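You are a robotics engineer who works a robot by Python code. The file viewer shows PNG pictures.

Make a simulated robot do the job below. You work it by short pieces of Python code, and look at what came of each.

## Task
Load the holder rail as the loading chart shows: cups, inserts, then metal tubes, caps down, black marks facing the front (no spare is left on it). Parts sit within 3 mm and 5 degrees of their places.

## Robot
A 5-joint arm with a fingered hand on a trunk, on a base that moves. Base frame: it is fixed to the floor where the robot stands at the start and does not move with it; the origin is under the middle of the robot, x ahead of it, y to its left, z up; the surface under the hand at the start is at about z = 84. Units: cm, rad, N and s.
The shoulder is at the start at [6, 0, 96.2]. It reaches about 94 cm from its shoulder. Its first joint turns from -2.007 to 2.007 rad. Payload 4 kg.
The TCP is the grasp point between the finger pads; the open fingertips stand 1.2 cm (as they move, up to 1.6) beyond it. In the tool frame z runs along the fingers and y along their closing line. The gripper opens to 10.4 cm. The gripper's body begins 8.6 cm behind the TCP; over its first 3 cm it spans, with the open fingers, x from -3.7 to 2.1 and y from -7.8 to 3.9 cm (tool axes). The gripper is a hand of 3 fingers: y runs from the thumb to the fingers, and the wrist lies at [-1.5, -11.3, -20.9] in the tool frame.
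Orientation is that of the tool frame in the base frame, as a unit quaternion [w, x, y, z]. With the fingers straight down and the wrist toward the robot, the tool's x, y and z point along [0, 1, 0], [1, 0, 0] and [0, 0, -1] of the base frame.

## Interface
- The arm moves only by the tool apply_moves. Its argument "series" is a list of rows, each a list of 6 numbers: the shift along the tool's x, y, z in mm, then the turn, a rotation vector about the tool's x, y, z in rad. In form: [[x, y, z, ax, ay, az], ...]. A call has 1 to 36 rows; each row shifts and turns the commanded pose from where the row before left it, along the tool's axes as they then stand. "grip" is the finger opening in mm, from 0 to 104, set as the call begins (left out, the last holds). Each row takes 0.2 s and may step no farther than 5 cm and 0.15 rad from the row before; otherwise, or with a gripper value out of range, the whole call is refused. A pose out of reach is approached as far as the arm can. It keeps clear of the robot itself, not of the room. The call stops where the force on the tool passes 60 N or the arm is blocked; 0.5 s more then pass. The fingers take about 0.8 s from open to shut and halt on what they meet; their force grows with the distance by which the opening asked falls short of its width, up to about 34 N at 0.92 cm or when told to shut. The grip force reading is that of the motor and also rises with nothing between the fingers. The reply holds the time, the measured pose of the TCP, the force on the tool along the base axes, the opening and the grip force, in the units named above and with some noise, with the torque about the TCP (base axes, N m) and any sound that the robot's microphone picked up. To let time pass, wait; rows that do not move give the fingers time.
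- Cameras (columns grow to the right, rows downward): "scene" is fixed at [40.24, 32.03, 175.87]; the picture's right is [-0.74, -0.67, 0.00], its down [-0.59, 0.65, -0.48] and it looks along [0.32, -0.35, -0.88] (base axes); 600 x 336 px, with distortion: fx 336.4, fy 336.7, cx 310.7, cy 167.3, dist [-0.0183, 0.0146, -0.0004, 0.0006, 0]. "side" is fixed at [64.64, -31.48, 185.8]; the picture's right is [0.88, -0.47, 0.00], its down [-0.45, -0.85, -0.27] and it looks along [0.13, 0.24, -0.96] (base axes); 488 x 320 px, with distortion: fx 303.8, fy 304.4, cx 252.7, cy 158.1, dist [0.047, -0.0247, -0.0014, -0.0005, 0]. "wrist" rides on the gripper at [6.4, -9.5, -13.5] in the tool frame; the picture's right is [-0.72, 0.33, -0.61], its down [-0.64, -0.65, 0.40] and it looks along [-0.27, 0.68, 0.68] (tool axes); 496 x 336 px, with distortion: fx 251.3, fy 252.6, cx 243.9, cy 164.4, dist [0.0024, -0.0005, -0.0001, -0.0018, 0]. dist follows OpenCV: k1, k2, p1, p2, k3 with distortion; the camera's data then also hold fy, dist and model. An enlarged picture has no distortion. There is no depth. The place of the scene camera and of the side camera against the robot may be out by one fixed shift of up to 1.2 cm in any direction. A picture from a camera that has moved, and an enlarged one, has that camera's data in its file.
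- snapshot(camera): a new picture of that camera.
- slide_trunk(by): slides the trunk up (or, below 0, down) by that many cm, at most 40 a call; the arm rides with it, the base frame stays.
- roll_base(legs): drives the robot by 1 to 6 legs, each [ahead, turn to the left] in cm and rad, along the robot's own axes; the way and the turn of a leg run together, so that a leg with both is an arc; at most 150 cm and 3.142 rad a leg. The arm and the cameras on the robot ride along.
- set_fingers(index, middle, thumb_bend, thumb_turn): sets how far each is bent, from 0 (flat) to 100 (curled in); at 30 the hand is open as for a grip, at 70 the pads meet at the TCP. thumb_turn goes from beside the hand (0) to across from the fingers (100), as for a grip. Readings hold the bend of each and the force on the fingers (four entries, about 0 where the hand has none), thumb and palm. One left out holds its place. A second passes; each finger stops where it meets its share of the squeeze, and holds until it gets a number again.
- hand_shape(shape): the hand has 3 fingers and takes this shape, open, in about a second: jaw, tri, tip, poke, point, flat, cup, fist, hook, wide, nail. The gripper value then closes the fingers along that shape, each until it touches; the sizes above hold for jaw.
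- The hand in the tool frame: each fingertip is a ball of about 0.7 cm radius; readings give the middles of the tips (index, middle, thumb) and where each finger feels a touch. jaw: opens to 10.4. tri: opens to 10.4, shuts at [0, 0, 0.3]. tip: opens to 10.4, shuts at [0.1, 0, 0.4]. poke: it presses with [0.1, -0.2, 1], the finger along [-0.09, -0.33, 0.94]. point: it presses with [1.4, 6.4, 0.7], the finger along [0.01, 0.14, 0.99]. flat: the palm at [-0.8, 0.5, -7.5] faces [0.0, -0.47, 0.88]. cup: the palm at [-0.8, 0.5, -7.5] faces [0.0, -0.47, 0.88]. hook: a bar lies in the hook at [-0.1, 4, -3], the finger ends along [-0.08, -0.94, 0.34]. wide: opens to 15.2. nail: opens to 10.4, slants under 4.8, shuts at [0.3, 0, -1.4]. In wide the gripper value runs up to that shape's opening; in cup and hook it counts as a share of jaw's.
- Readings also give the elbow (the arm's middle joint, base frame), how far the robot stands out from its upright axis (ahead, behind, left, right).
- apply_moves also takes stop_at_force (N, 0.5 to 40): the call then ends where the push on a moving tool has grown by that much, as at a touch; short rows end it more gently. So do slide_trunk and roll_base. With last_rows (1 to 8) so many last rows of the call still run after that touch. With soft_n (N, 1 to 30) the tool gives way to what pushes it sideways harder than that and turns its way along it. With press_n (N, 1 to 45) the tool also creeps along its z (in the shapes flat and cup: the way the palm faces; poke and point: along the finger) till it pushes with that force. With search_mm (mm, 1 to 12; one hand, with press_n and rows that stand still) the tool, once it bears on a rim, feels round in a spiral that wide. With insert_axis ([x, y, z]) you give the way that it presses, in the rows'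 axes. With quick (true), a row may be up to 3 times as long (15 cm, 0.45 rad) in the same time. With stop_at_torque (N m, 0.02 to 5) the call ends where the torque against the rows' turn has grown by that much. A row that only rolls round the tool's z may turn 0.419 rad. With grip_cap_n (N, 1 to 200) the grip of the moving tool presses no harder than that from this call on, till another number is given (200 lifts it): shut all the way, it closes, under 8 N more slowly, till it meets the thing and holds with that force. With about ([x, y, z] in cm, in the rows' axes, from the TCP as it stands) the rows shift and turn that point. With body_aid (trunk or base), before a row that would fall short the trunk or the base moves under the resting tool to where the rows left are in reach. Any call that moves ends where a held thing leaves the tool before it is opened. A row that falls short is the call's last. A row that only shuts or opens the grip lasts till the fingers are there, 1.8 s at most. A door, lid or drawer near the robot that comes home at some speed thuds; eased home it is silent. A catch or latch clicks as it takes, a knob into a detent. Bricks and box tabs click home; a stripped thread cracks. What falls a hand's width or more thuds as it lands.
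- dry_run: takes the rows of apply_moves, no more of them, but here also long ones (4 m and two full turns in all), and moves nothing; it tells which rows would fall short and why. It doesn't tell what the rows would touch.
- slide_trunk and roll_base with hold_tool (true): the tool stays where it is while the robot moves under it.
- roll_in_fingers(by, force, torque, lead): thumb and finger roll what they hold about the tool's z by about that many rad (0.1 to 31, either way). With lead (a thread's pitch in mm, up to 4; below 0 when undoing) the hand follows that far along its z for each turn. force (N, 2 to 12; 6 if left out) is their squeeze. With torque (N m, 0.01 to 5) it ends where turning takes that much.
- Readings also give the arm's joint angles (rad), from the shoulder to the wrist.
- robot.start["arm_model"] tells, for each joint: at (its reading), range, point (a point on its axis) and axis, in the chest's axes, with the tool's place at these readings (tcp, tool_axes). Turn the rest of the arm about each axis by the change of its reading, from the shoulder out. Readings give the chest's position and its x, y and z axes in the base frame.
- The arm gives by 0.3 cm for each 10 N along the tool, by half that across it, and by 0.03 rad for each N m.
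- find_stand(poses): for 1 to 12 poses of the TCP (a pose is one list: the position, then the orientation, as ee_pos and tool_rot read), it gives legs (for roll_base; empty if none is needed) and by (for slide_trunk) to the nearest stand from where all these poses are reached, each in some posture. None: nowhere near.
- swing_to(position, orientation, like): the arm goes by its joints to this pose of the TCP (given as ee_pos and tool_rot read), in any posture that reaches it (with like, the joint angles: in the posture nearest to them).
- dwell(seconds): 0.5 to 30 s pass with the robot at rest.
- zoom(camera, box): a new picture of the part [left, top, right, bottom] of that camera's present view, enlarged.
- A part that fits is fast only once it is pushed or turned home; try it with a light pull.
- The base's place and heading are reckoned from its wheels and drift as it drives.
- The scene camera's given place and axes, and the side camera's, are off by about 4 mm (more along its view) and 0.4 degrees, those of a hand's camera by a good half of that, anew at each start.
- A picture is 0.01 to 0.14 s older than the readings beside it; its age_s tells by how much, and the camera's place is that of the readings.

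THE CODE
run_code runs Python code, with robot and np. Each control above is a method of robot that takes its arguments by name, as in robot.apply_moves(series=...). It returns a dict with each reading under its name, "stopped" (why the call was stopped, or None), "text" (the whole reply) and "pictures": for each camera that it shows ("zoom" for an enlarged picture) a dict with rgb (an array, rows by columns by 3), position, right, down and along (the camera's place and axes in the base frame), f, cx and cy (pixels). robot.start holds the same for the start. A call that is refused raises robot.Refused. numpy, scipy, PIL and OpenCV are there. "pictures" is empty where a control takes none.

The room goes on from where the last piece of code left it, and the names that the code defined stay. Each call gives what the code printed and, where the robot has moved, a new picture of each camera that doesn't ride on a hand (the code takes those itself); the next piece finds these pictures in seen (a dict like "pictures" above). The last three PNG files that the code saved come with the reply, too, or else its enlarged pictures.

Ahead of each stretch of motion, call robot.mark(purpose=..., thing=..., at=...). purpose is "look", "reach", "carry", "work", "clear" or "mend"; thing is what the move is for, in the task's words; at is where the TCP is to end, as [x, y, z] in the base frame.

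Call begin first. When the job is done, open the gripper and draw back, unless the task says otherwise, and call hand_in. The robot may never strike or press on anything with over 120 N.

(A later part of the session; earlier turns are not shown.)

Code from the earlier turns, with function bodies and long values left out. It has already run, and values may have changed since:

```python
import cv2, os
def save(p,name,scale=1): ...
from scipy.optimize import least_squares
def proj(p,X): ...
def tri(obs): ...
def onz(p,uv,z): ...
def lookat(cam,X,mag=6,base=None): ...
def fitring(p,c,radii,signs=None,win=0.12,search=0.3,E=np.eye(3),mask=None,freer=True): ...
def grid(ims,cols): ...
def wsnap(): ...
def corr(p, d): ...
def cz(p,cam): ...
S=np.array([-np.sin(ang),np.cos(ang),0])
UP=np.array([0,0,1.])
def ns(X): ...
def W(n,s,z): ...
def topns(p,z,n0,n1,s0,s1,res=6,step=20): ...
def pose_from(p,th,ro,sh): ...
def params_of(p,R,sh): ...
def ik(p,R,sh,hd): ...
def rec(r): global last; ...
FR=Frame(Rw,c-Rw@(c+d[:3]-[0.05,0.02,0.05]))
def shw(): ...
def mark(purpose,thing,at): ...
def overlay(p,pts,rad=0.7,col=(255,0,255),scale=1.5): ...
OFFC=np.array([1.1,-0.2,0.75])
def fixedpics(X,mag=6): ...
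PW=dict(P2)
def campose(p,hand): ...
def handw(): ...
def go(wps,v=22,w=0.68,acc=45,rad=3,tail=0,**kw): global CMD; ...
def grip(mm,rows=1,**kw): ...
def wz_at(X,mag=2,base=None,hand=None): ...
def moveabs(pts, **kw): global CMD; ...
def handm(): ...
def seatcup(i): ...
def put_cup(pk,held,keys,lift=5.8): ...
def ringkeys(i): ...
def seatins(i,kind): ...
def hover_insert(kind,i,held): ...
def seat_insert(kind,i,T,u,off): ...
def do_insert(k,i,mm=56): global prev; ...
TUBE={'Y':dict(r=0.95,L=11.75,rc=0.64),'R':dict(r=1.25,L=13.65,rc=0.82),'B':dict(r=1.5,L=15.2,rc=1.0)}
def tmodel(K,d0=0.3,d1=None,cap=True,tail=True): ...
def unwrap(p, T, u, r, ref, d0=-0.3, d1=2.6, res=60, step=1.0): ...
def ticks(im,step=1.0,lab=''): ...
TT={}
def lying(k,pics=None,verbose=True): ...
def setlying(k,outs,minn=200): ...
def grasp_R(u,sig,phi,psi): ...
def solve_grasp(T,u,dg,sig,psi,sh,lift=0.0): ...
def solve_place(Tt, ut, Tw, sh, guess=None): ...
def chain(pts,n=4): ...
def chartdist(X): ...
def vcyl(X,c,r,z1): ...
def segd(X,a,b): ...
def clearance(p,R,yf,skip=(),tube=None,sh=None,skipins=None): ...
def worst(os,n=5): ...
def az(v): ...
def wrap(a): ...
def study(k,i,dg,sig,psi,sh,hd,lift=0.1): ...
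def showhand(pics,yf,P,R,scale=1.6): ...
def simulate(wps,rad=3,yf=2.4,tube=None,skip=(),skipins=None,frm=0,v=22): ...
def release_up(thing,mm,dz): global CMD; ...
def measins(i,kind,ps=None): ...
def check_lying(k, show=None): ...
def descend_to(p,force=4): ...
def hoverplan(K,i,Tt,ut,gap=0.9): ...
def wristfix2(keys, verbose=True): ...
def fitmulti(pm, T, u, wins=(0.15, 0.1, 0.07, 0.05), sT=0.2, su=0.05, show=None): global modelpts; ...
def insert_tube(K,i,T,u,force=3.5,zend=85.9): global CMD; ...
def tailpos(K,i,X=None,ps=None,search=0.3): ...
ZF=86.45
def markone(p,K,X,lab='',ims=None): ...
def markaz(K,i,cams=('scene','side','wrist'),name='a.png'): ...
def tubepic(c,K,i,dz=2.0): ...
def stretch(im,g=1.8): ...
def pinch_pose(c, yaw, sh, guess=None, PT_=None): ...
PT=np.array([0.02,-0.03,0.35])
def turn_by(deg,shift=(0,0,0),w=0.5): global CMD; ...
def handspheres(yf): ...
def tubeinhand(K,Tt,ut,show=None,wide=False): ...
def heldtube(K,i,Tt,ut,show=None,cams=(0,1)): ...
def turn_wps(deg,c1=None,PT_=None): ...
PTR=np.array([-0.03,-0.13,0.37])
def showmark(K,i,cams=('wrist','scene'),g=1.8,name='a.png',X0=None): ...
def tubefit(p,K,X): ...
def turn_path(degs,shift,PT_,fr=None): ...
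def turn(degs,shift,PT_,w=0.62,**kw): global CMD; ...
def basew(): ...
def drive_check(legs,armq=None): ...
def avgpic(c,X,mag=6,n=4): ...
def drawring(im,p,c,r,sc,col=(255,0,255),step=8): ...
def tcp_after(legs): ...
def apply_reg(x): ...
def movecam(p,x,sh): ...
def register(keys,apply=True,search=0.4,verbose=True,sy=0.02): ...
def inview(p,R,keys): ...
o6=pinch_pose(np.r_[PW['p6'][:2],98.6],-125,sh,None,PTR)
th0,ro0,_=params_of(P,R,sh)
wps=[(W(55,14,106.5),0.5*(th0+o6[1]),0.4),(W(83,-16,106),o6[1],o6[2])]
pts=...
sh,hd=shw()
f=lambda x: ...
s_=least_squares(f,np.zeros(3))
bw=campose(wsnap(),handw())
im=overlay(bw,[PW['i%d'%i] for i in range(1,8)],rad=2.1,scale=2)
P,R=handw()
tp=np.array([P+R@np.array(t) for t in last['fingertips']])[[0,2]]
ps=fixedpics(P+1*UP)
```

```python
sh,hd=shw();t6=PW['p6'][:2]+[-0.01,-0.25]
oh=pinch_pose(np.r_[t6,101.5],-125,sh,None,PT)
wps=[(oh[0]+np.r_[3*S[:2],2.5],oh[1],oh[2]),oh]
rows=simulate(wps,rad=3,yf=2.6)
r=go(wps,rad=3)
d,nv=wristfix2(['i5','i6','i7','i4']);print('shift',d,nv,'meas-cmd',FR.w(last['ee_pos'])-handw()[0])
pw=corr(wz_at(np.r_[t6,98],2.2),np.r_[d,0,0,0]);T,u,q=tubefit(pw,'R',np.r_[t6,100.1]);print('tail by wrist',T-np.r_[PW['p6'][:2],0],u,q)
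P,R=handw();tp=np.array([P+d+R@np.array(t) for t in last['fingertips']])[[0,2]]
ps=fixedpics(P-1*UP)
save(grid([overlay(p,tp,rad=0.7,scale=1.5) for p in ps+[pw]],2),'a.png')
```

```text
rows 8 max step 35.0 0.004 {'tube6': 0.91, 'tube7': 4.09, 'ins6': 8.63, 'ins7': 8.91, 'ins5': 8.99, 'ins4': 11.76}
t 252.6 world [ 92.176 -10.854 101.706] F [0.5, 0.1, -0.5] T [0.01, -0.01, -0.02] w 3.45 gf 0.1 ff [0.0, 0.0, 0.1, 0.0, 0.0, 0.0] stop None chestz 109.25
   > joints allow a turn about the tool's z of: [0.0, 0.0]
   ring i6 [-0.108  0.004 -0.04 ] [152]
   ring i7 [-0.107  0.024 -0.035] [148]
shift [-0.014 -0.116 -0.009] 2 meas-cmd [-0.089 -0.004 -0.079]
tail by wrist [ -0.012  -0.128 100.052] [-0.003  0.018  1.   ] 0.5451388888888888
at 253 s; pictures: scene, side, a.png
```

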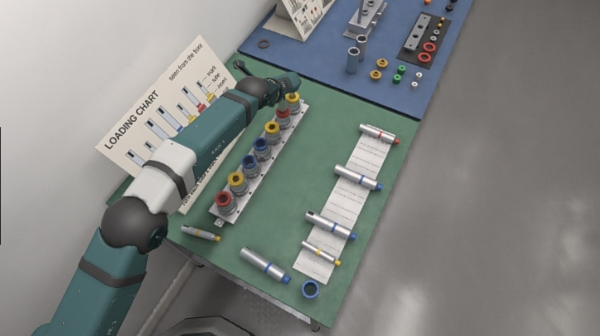

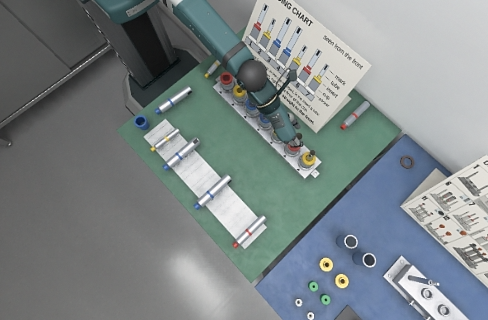

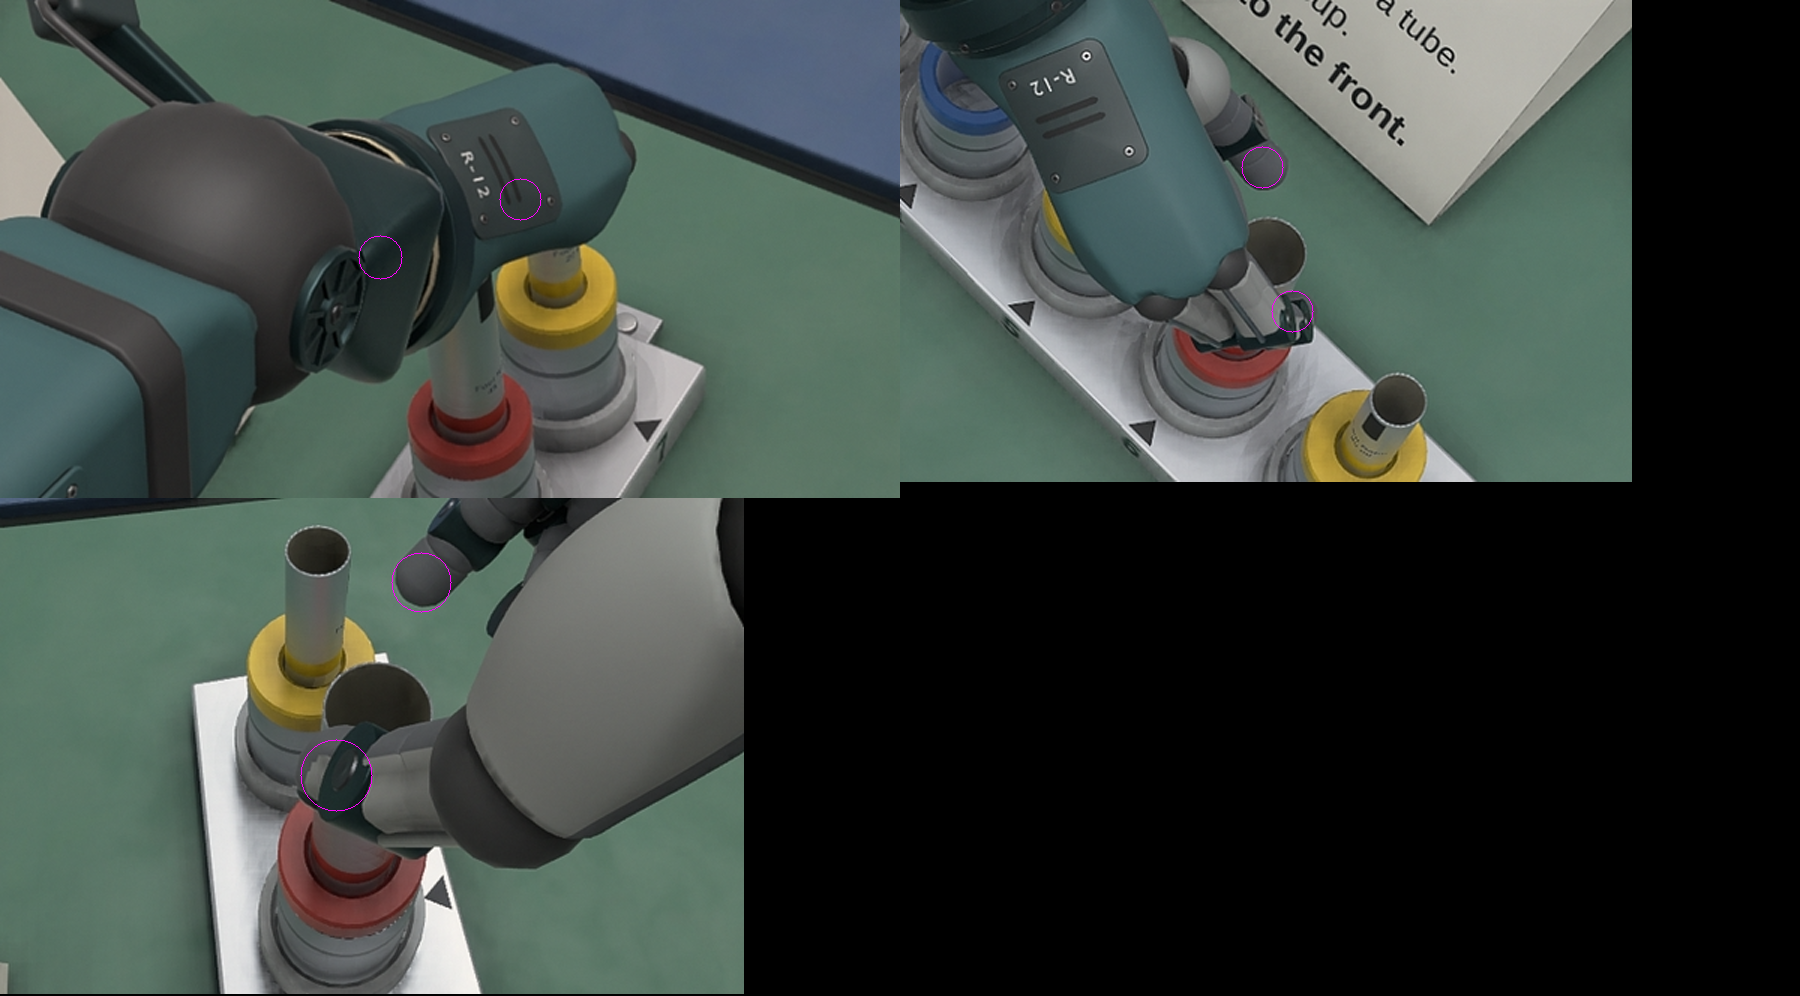

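```python
c6=np.r_[PW['p6'][:2]+[-0.02,-0.08],98.7]
o=pinch_pose(c6,-125,sh,None,PT)
r=descend_to(o[0],force=2.5)
if not r['stopped']:
    r=grip(0,rows=1,grip_cap_n=4);print(r['text'][r['text'].find('grip_width'):][:600])
    d,nv=wristfix2(['i5','i6','i7']);print('shift',d,nv,'meas-cmd',FR.w(last['ee_pos'])-handw()[0])
    pw=corr(wz_at(np.r_[t6,96.5],2.0),np.r_[d,0,0,0]);T,u,q=tubefit(pw,'R',np.r_[t6,100.1]);print('tail by wrist',T-np.r_[PW['p6'][:2],0],u,q)
    ps=fixedpics(np.r_[t6,95.5])
    save(grid([cv2.resize(p['rgb'],None,fx=1.5,fy=1.5) for p in ps+[pw]],2),'a.png')
```

```text
t 254.2 world [ 92.068 -10.611  98.916] F [0.4, -0.1, 0.1] T [0.0, -0.03, -0.01] w 3.45 gf 0.0 ff [0.1, 0.0, 0.1, 0.0, 0.0, 0.0] stop None chestz 109.24
   > joints allow a turn about the tool's z of: [0.0, 0.0]
t 255.3 world [ 92.058 -10.612  98.926] F [-0.2, 0.4, -0.4] T [0.05, -0.03, 0.04] w 2.07 gf 3.6 ff [3.7, 0.0, 0.0, 0.0, 3.8, 0.0] stop None chestz 109.24
   > mean force: [0.18, -0.09, 0.07]
   > touch: [[0.05, 1.12, 0.39], -, [0.19, -1.4, 0.45]]
   > joints allow a turn about the tool's z of: [0.0, 0.0]
grip_width: 2.07
grip_force: 3.6
shape: tip
bend: [63.0, 94.0, 61.0, 100.0]
finger forces: [3.7, 0.0, 0.0, 0.0, 3.8, 0.0]
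fingertips: [[-0.06, 1.56, 0.38], [-0.93, -0.33, -4.91], [0.06, -1.92, 0.3]]
touch: [[0.05, 1.12, 0.39], -, [0.19, -1.4, 0.45]]
joint angles: [0.01, 1.044, 0.0, 0.833, 0.0, 0.44, 0.806]
elbow: [68.59, 35.81, 123.28]
joints allow a turn about the tool's z of: [0.0, 0.0]
trunk travel left (down, up): [-60.5, 38.5]
robot x, y, heading: [60.78, 72.3, -1.36]
stands out: [91.7, 28.6, 32.6, 32.6]
chest position: [60.93, 72.25, 109.24]
chest axes: [[0.2096, -0.9778, -0.0001], [0.97
   ring i6 [-0.054 -0.012  0.033] [160]
   ring i7 [-0.042 -0.014  0.054] [124]
shift [-0.174 -0.013 -0.046] 1 meas-cmd [-0.196  0.068 -0.059]
tail by wrist [  0.041  -0.109 100.098] [0.004 0.012 1.   ] 0.9618055555555556
at 255 s; pictures: scene, side, a.png
```

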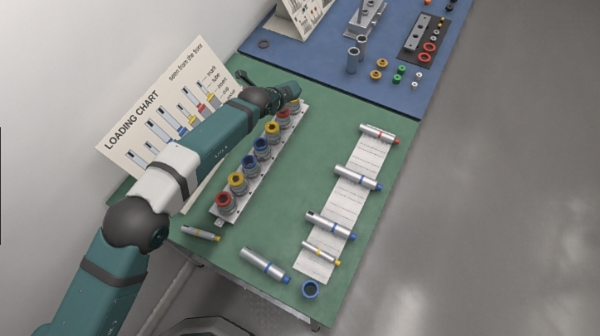

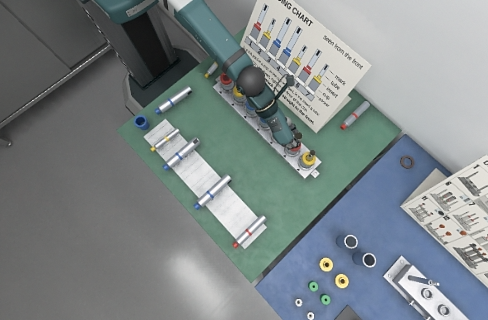

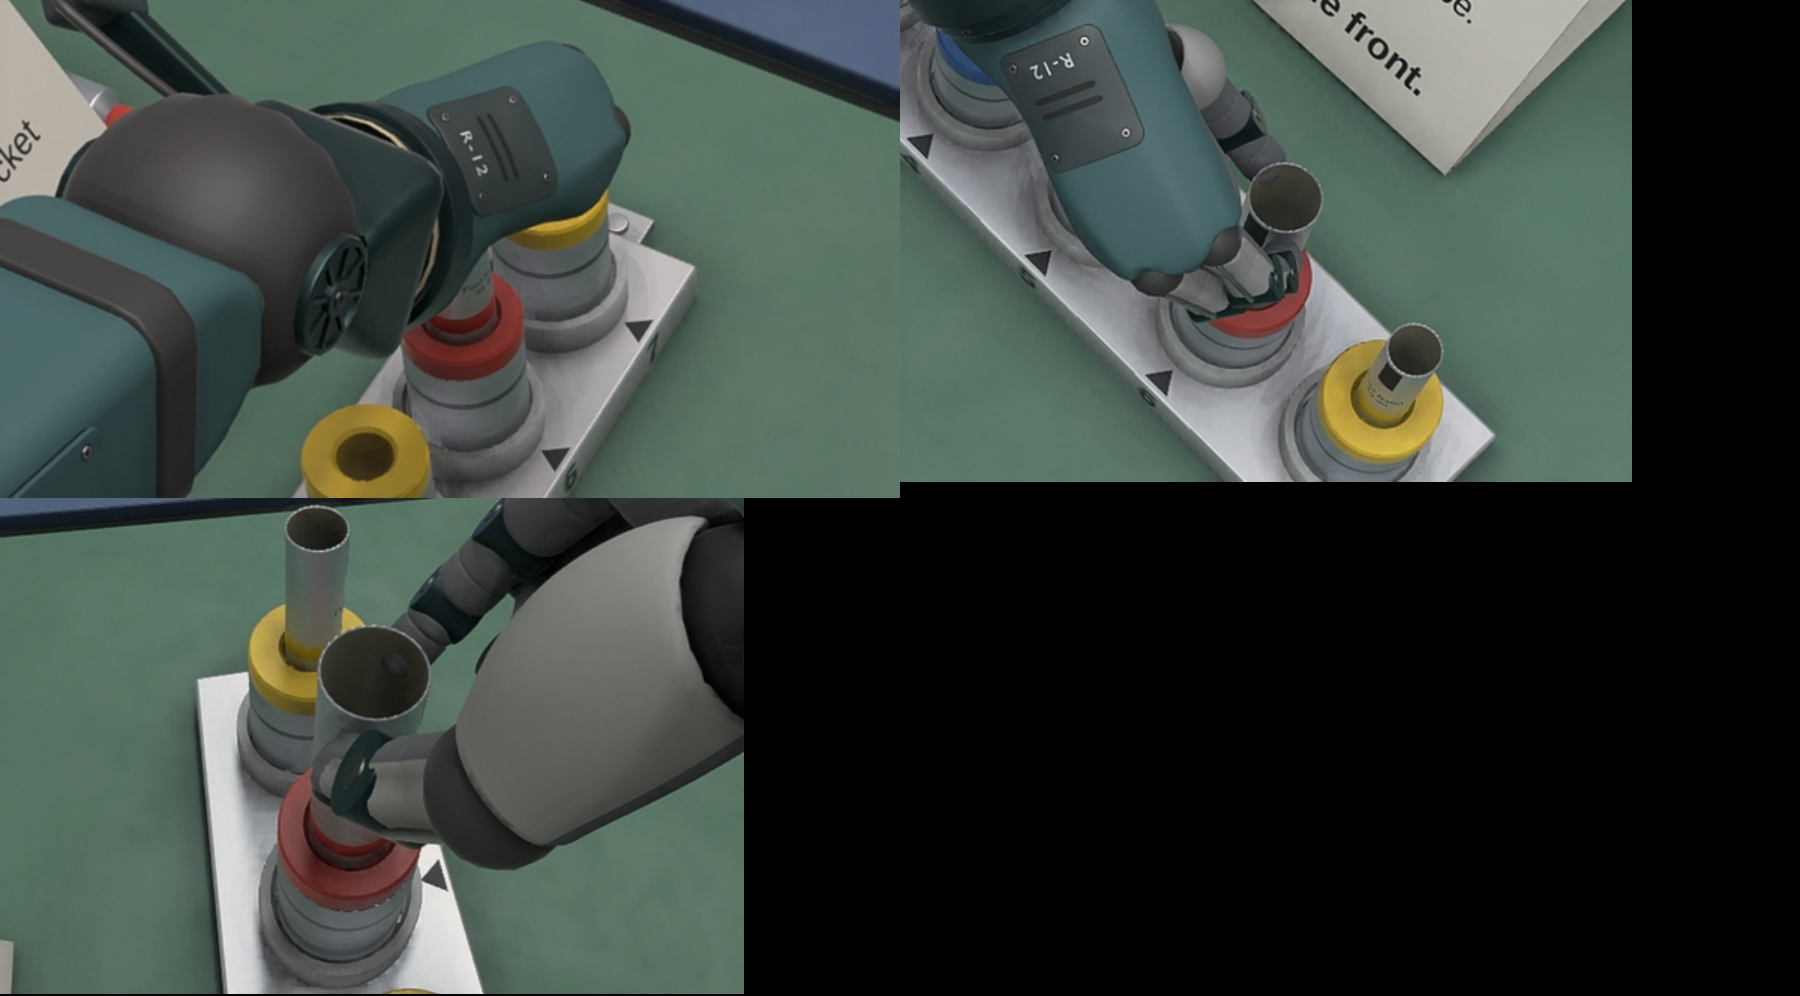

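```python
def sidetail(K,i,z=None):
    X=np.r_[PW['p%d'%i][:2],z or ZF+TUBE[K]['L']];p=cz(lookat('side',X-OFFC,6),'side');r_=TUBE[K]['r']
    c,rr,q=fitring(p,X,[r_-0.06,r_+0.02],signs=[1,-1],search=0.6,win=0.08,freer=False);return c-np.r_[X[:2],0],round(q,2)
print(sidetail('R',6))
P,R=handw();dl=np.array([0,0.23,0])
mark('work','red tube in pocket 6',P+dl)
r=moveabs([P+0.25*UP,P+0.28*UP+dl,P+0.28*UP+dl,P+dl+0.1*UP,P+dl-0.03*UP],stop_at_force=2.5)
print(sidetail('R',6))
d,nv=wristfix2(['i5','i6','i7']);print('shift',d,nv,'meas-cmd',FR.w(last['ee_pos'])-handw()[0])
pw=corr(wz_at(np.r_[t6,96.5],2.0),np.r_[d,0,0,0]);T,u,q=tubefit(pw,'R',np.r_[t6+dl[:2],100.1]);print('tail by wrist',T-np.r_[PW['p6'][:2],0],u,q)
ps=fixedpics(np.r_[t6,95.5])
save(grid([cv2.resize(p['rgb'],None,fx=1.5,fy=1.5) for p in ps+[pw]],2),'a.png')
```

```text
(array([  0.066,  -0.154, 100.1  ]), 0.85)
t 256.8 world [ 92.278 -10.456  99.006] F [0.0, -0.5, -0.5] T [-0.01, 0.01, 0.03] w 1.53 gf 3.9 ff [5.0, 0.0, 0.1, 0.1, 4.8, 0.1] stop None chestz 109.24
   > touch: [[0.06, 1.15, 0.57], -, [0.15, -1.34, 0.42]]
   > joints allow a turn about the tool's z of: [0.0, 0.0]
(array([  0.156,   0.137, 100.1  ]), 0.89)
   ring i6 [ 0.129 -0.008  0.117] [155]
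   ring i7 [ 0.093 -0.122  0.117] [118]
shift [-0.127 -0.068  0.039] 1 meas-cmd [ 0.023 -0.006  0.051]
tail by wrist [  0.125   0.056 100.084] [0.01  0.013 1.   ] 0.96875
at 257 s; pictures: scene, side, a.png
```

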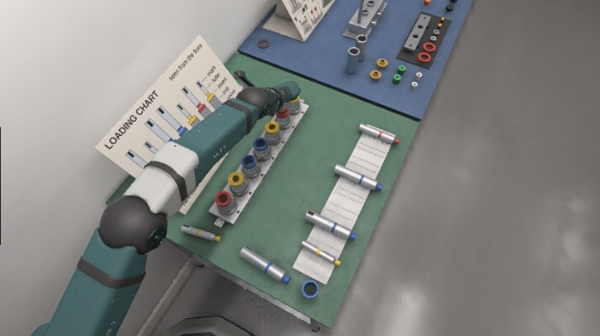

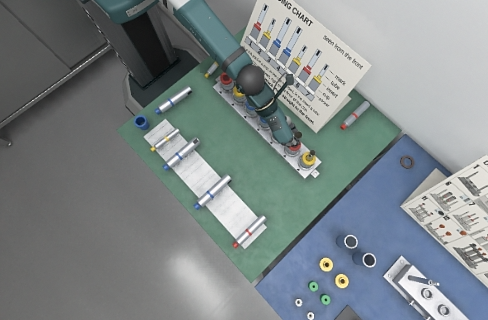

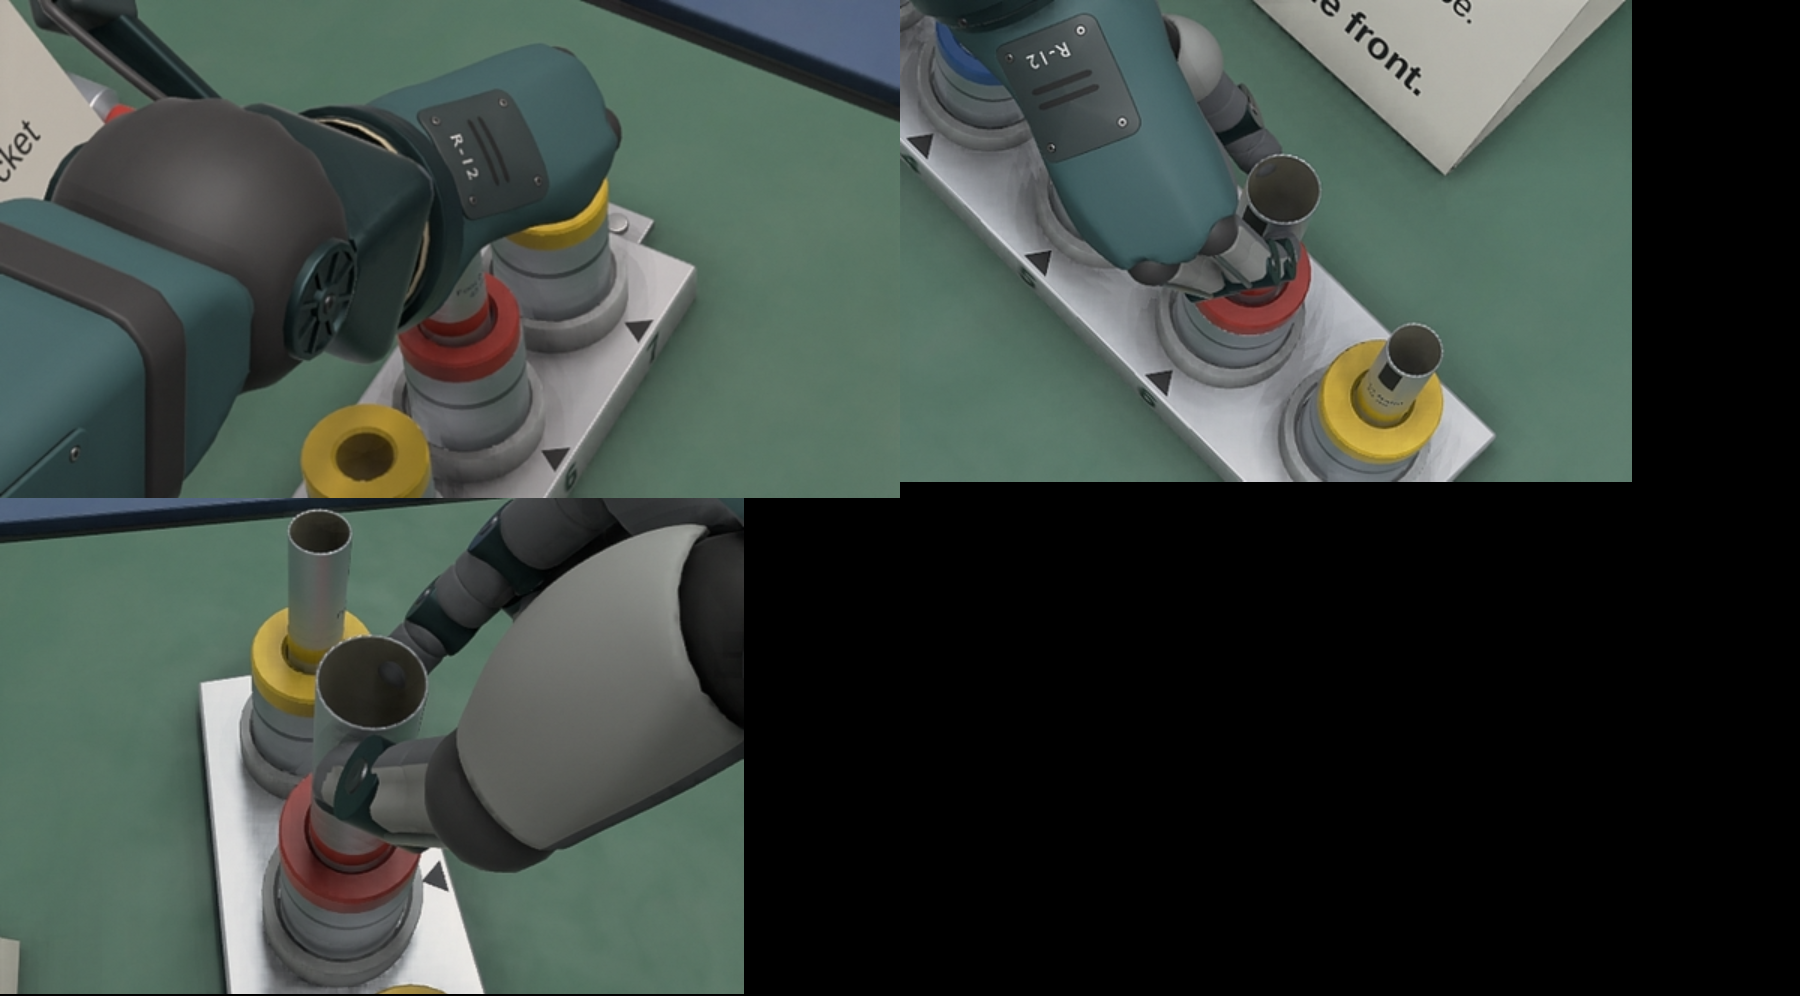

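```python
P,R=handw();mark('clear','red tube in pocket 6',P+4*UP)
r=grip(34,rows=1)
print(sidetail('R',6))
d,nv=wristfix2(['i5','i7'],verbose=False)
pw=corr(wz_at(np.r_[t6,96.5],2.0),np.r_[d,0,0,0]);T,u,q=tubefit(pw,'R',np.r_[PW['p6'][:2],100.1]);print('tail by wrist',T-np.r_[PW['p6'][:2],0],u,q)
o_,ims=showmark('R',6,cams=('side',),name='b.png')
ps=fixedpics(np.r_[t6,95.5])
save(grid([cv2.resize(p['rgb'],None,fx=1.5,fy=1.5) for p in ps],2),'a.png')
```

```text
t 258.0 world [ 92.124 -10.267  98.896] F [-0.5, 0.4, 0.0] T [0.01, -0.02, 0.03] w 3.38 gf 0.1 ff [0.1, 0.0, 0.0, 0.1, 0.0, 0.1] stop None chestz 109.24
   > mean force: [-0.02, -0.34, 0.18]
   > joints allow a turn about the tool's z of: [0.0, 0.0]
(array([ -0.057,  -0.042, 100.1  ]), 0.9)
tail by wrist [ -0.074   0.006 100.074] [-0.009 -0.007  1.   ] 0.9131944444444444
   side 6 tail [ -0.052  -0.027 100.111] [-0.006 -0.001  1.   ] 0.89 centre by edge [(0.4, -1, 0.7, 0.07), (-1.5, 1, 1.0, 0.126)]
at 258 s; pictures: scene, side, b.png, a.png
```

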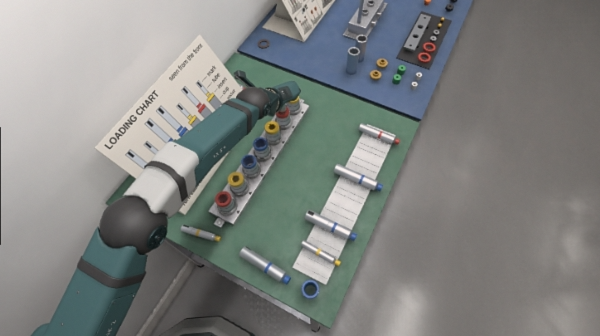

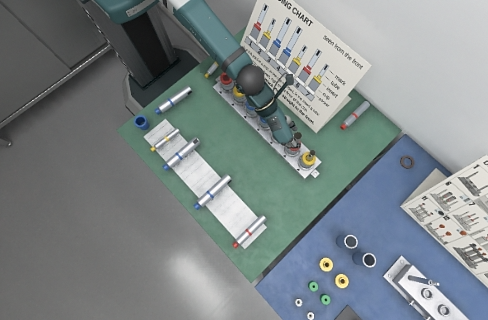

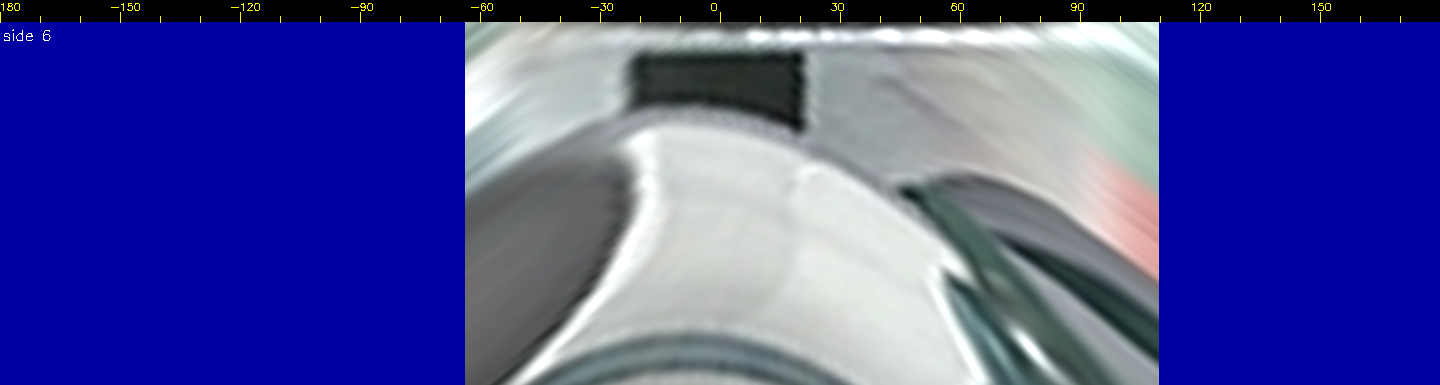

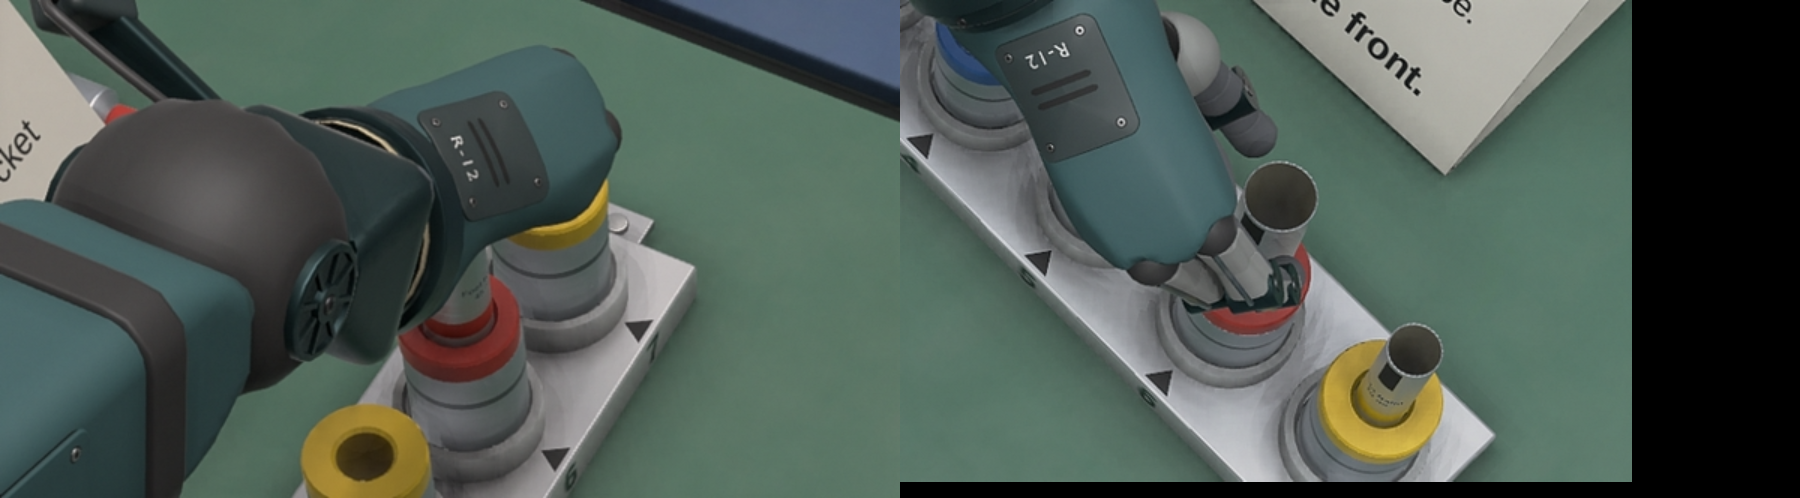

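```python
measins(6,'r')
for k in('Y3','B2','B1','Y1'):
    o=lying(k);print(k,ns(TT[k]['T']),TT[k]['u'])
ps=[avgpic(c,TT['Y3']['T']-3*TT['Y3']['u'],6,3) for c in('scene','side')]
save(cv2.resize(ps[0]['rgb'],None,fx=2.2,fy=2.2,interpolation=cv2.INTER_CUBIC),'a.png');save(cv2.resize(ps[1]['rgb'],None,fx=2.2,fy=2.2,interpolation=cv2.INTER_CUBIC),'b.png')
```

```text
insert 6 r []
   Y3 [62.298 -2.072 85.5  ] -3.02 [279]
   Y3 [62.334 -2.085 85.5  ] -3.11 [292]
Y3 [62.305 -2.07  85.5  ] [0.977 0.214 0.   ]
   B2 [64.834 -9.79  86.05 ] -0.01 [337]
   B2 [64.867 -9.825 86.05 ] -0.07 [339]
B2 [64.863 -9.795 86.05 ] [0.964 0.264 0.   ]
   B1 [75.698  7.311 85.49 ] -4.53 [349]
   B1 [75.673  7.283 85.49 ] -4.67 [348]
B1 [75.687  7.309 85.49 ] [0.982 0.187 0.   ]
   Y1 [94.579  9.438 84.94 ] 10.52 [286]
   Y1 [94.561  9.432 84.94 ] 10.46 [161]
Y1 [94.565  9.429 84.94 ] [0.9   0.436 0.   ]
at 258 s; pictures: a.png, b.png
```

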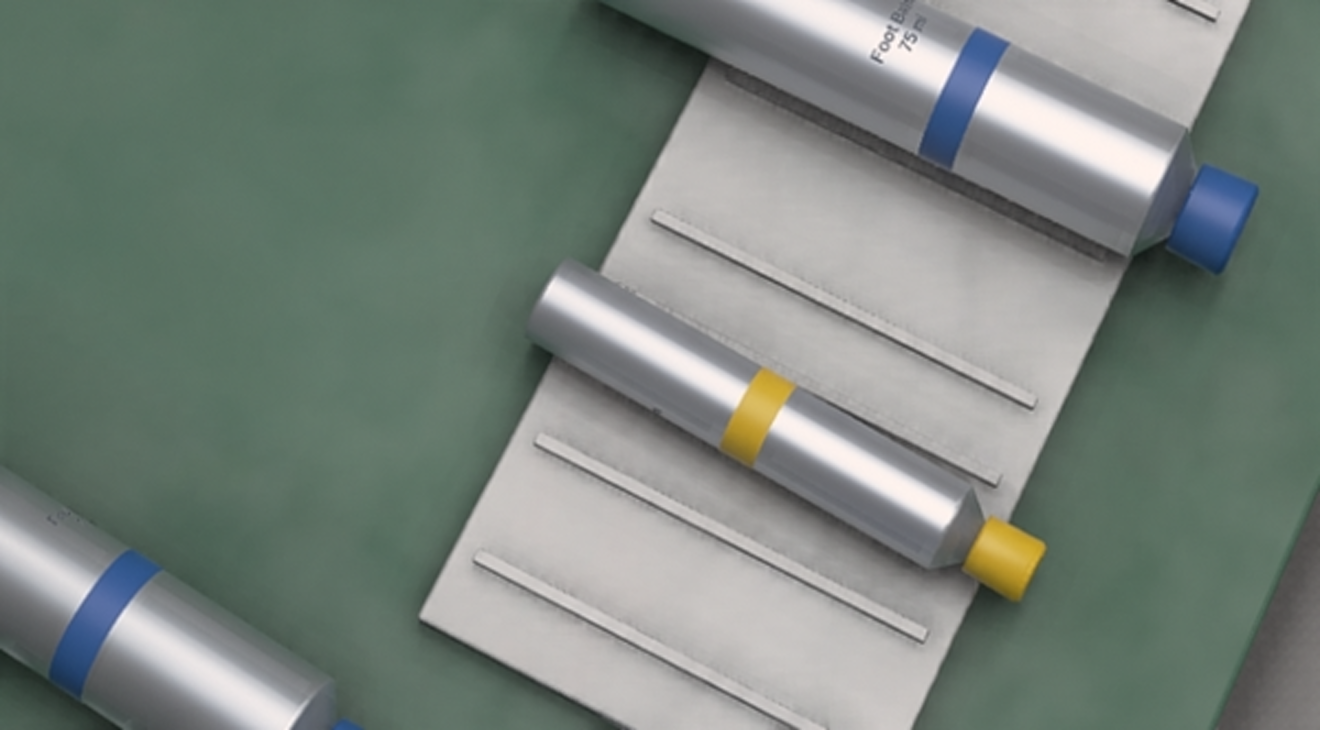

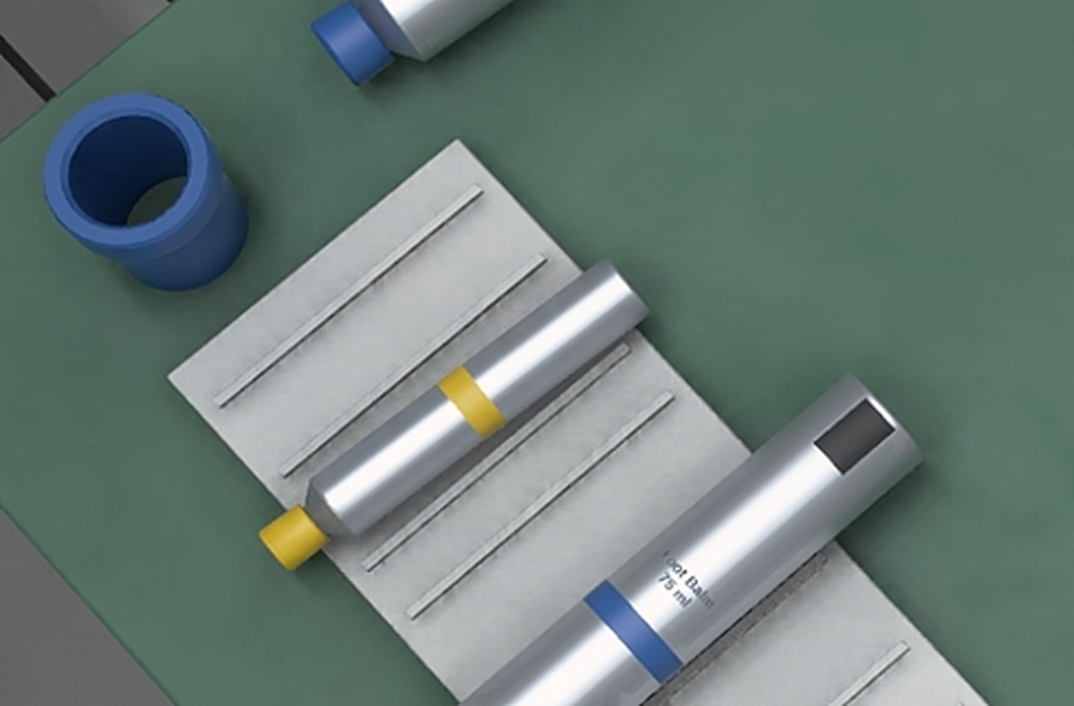

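```python
def f22(p,uv): return (p,(np.array(uv)+.5)/2.2-.5)
for nm,u1,u2 in (('corner',(420,618),(459,139)),('rib a end',(477,555),(479,189)),('rib b end',(538,438),(544,257)),('rib d end',(655,215),(671,394)),('rib b front',(926,634),(283,472)),('rib c front',(998,480),(367,567))):
    X,e=tri([f22(ps[0],u1),f22(ps[1],u2)]);print(nm,ns(X),round(e,3))
print('rib c end',ns(onz(*f22(ps[1],(627,347)),84.7)))
save(grid([topns(p,84.6,56,66,-8,6,res=50,step=2) for p in ps],2),'a.png')
sh,hd=shw()
for psi in(-12,-6,0,6):
    G,Pl=study('Y3',5,1.25,1,psi,sh,hd,-0.05)
    print('   y az at place',az(Pl['R'][:,1]).round(1),'tips',[ns(G['p']+G['R']@np.array([0.05,y,0.36])) for y in(2.0,-2.0)])
```

```text
corner [61.746  4.796 84.409] 0.027
rib a end [61.235  3.175 84.651] 0.005
rib b end [61.252  0.458 84.622] 0.009
rib d end [61.232 -4.907 84.659] 0.009
rib b front [52.309  0.441 84.753] 0.038
rib c front [52.295 -3.101 84.657] 0.015
rib c end [61.236 -3.092 84.7  ]
Y3 -> 5 phi 19.5 pick (array([ 0.41 ,  0.593,  2.197, -0.561, -0.425]), np.float64(38.3)) place (array([ 0.01 ,  0.867,  1.618, -0.644,  1.361]), np.float64(53.3)) turn needed -168.0
   pick {'table': 0.22, 'B2': 2.57, 'B1': 3.4, 'b3': 6.03} place {'tube6': 3.31, 'ins5': 3.9, 'ins4': 4.42, 'ins2': 4.52, 'ins3': 4.53}
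   y az at place -141.1 tips [array([60.978, -3.993, 85.853]), array([61.182, -0.086, 85.021])]
Y3 -> 5 phi 17.7 pick (array([ 0.41 ,  0.577,  2.134, -0.373, -0.432]), np.float64(40.1)) place (array([ 0.01 ,  0.879,  1.62 , -0.684,  1.382]), np.float64(53.3)) turn needed -162.0
   pick {'table': 0.46, 'B2': 2.27, 'B1': 4.15, 'b3': 6.23} place {'tube6': 3.32, 'ins5': 3.9, 'ins2': 3.99, 'ins3': 4.08, 'ins4': 4.34}
   y az at place -141.4 tips [array([60.977, -4.024, 85.644]), array([61.185, -0.052, 85.226])]
Y3 -> 5 phi 15.6 pick (array([ 0.41 ,  0.576,  2.06 , -0.188, -0.435]), np.float64(42.2)) place (array([ 0.01 ,  0.892,  1.622, -0.727,  1.404]), np.float64(53.2)) turn needed -155.0
   pick {'table': 0.67, 'B2': 1.92, 'B1': 4.74, 'b3': 6.41} place {'tube6': 3.32, 'ins2': 3.39, 'ins3': 3.58, 'ins1': 3.8, 'ins5': 3.89}
   y az at place -141.7 tips [array([60.977, -4.033, 85.432]), array([61.186, -0.039, 85.432])]
Y3 -> 5 phi 13.4 pick (array([ 0.41 ,  0.591,  1.974, -0.005, -0.432]), np.float64(44.5)) place (array([ 0.01 ,  0.907,  1.622, -0.773,  1.429]), np.float64(53.2)) turn needed -149.0
   pick {'table': 0.42, 'B2': 1.5, 'B1': 5.21, 'b3': 6.6} place {'ins2': 2.69, 'ins1': 3.0, 'ins3': 3.04, 'tube6': 3.33, 'ins5': 3.89}
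   y az at place -142.0 tips [array([60.978, -4.021, 85.221]), array([61.186, -0.048, 85.639])]
at 258 s; pictures: a.png
```

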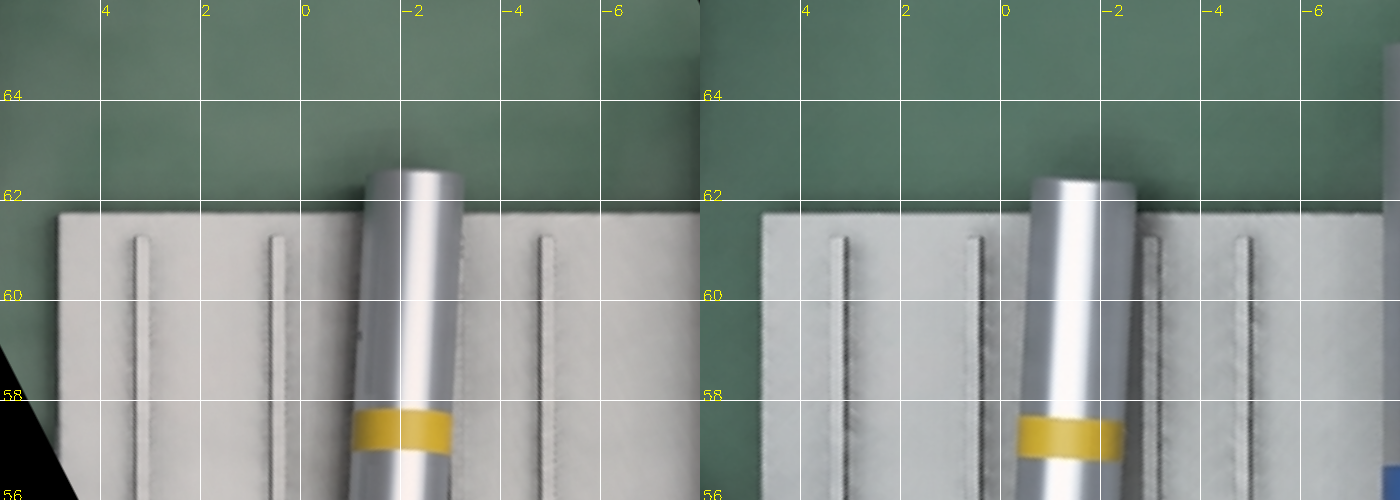

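```python
g=None
for ya in np.arange(-141,-31,7.0):
    try:
        o=pinch_pose(np.r_[PW['p5'][:2],98.05-1.3],ya,sh,g or (1.85,1.35),PT);g=o[1:];R=pose_from(*o,sh)
        print(ya,np.round(o[1:],2),ik(o[0],R,sh,hd),worst([clearance(o[0],R,1.5,sh=sh)],2),worst([clearance(o[0],R,2.2,sh=sh)],2))
    except Exception as e: print(ya,'no')
```

```text
-141.0 [1.85 1.35] (array([ 0.011,  0.863,  1.617, -0.628,  1.351]), np.float64(53.3)) {'tube6': 3.61, 'ins5': 3.85} {'tube6': 3.33, 'ins5': 3.85}
-134.0 [2.15 1.06] (array([ 0.011,  0.796,  1.48 , -0.13 ,  1.061]), np.float64(56.3)) {'tube6': 3.45, 'ins5': 3.87} {'tube6': 3.08, 'ins5': 3.87}
-127.0 [2.28 0.86] (array([0.009, 0.813, 1.343, 0.127, 0.862]), np.float64(59.0)) {'tube6': 3.1, 'ins5': 3.88} {'tube6': 2.77, 'ins5': 3.88}
-120.0 [2.37 0.69] (array([0.005, 0.845, 1.226, 0.296, 0.69 ]), np.float64(61.1)) {'tube6': 2.51, 'ins5': 3.89} {'tube6': 2.19, 'ins5': 3.89}
-113.0 [2.42 0.53] (array([0.001, 0.88 , 1.128, 0.416, 0.53 ]), np.float64(62.7)) {'tube6': 1.75, 'ins5': 3.89} {'tube6': 1.41, 'ins5': 3.89}
-106.0 [2.46 0.38] (array([-0.005,  0.911,  1.047,  0.503,  0.377]), np.float64(63.8)) {'tube6': 1.16, 'ins5': 3.89} {'tube6': 0.74, 'ins5': 3.89}
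-99.0 [2.48 0.23] (array([-0.011,  0.936,  0.985,  0.562,  0.229]), np.float64(64.7)) {'tube6': 0.81, 'ins5': 3.89} {'tube6': 0.32, 'ins5': 3.89}
-92.0 [2.49 0.08] (array([-0.018,  0.953,  0.944,  0.597,  0.084]), np.float64(65.2)) {'tube6': 0.76, 'ins5': 3.88} {'tube6': 0.26, 'ins5': 3.88}
-85.0 [ 2.49 -0.06] (array([-0.025,  0.961,  0.925,  0.608, -0.06 ]), np.float64(65.4)) {'tube6': 1.02, 'ins5': 3.88} {'tube6': 0.55, 'ins5': 3.88}
-78.0 [ 2.49 -0.2 ] (array([-0.032,  0.958,  0.932,  0.596, -0.204]), np.float64(65.4)) {'tube6': 1.42, 'ins5': 3.87} {'tube6': 1.1, 'ins5': 3.87}
-71.0 [ 2.47 -0.35] (array([-0.04 ,  0.944,  0.963,  0.558, -0.35 ]), np.float64(65.0)) {'tube6': 1.64, 'ins5': 3.87} {'tube6': 1.64, 'ins5': 3.87}
-64.0 [ 2.43 -0.5 ] (array([-0.048,  0.92 ,  1.02 ,  0.493, -0.498]), np.float64(64.2)) {'tube6': 2.11, 'ins5': 3.87} {'tube6': 2.11, 'ins5': 3.87}
-57.0 [ 2.38 -0.65] (array([-0.056,  0.886,  1.103,  0.394, -0.652]), np.float64(63.0)) {'tube6': 2.81, 'ins5': 3.86} {'tube6': 2.78, 'ins5': 3.86}
-50.0 [ 2.31 -0.81] (array([-0.064,  0.847,  1.211,  0.251, -0.814]), np.float64(61.3)) {'tube6': 3.44, 'ins5': 3.86} {'tube6': 3.02, 'ins5': 3.86}
-43.0 [ 2.2  -0.99] (array([-0.072,  0.809,  1.348,  0.041, -0.994]), np.float64(58.9)) {'tube6': 3.58, 'ins5': 3.86} {'tube6': 3.25, 'ins5': 3.86}
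-36.0 [ 2.   -1.22] (array([-0.081,  0.794,  1.515, -0.306, -1.217]), np.float64(55.6)) {'tube6': 3.73, 'ins5': 3.86} {'tube6': 3.48, 'ins5': 3.86}
at 258 s; pictures: none, as the robot has not moved
```

```python
sh,hd=shw();P,R=handw();th0,ro0,_=params_of(P,R,sh)
k='Y3';G=solve_grasp(TT[k]['T'],TT[k]['u'],1.35,1,np.radians(-2),sh,-0.08)
wps=[(P+4.5*UP,th0,ro0),(G['p']+9*UP,G['th'],G['ro']),(G['p']+2.0*UP,G['th'],G['ro'])]
rows=simulate(wps,rad=[2.0,5],yf=2.5)
mark('reach','yellow tube',G['p'])
r=go(wps,rad=[2.0,5],grip=32)
sv=[];g,dm,n_=check_lying(k,show=sv)
P,R=handw();tp=np.array([P+R@np.array(t) for t in last['fingertips']])[[0,2]]
ps=fixedpics(P-1.5*UP)
save(grid([overlay(p,tp,rad=0.7,scale=1.5) for p in ps]+sv,2),'a.png')
```

```text
rows 15 max step 38.8 0.109 {'tube6': 0.28, 'Y3': 1.36, 'table': 2.59, 'B2': 2.81, 'tube7': 3.16, 'B1': 5.42}
t 261.6 world [59.427 14.152 87.546] F [-0.6, 0.4, -1.0] T [0.01, 0.01, -0.01] w 3.07 gf 0.1 ff [0.0, 0.1, 0.1, 0.0, 0.1, 0.0] stop None chestz 109.24
   > joints allow a turn about the tool's z of: [0.0, 0.0]
Y3 wrist sees shift along/side/up [ 0.305 -0.15  -0.009] turn [ 0.005 -0.027 -0.041] [176] meas-cmd [-0.001 -0.139 -0.246]
at 262 s; pictures: scene, side, a.png
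```

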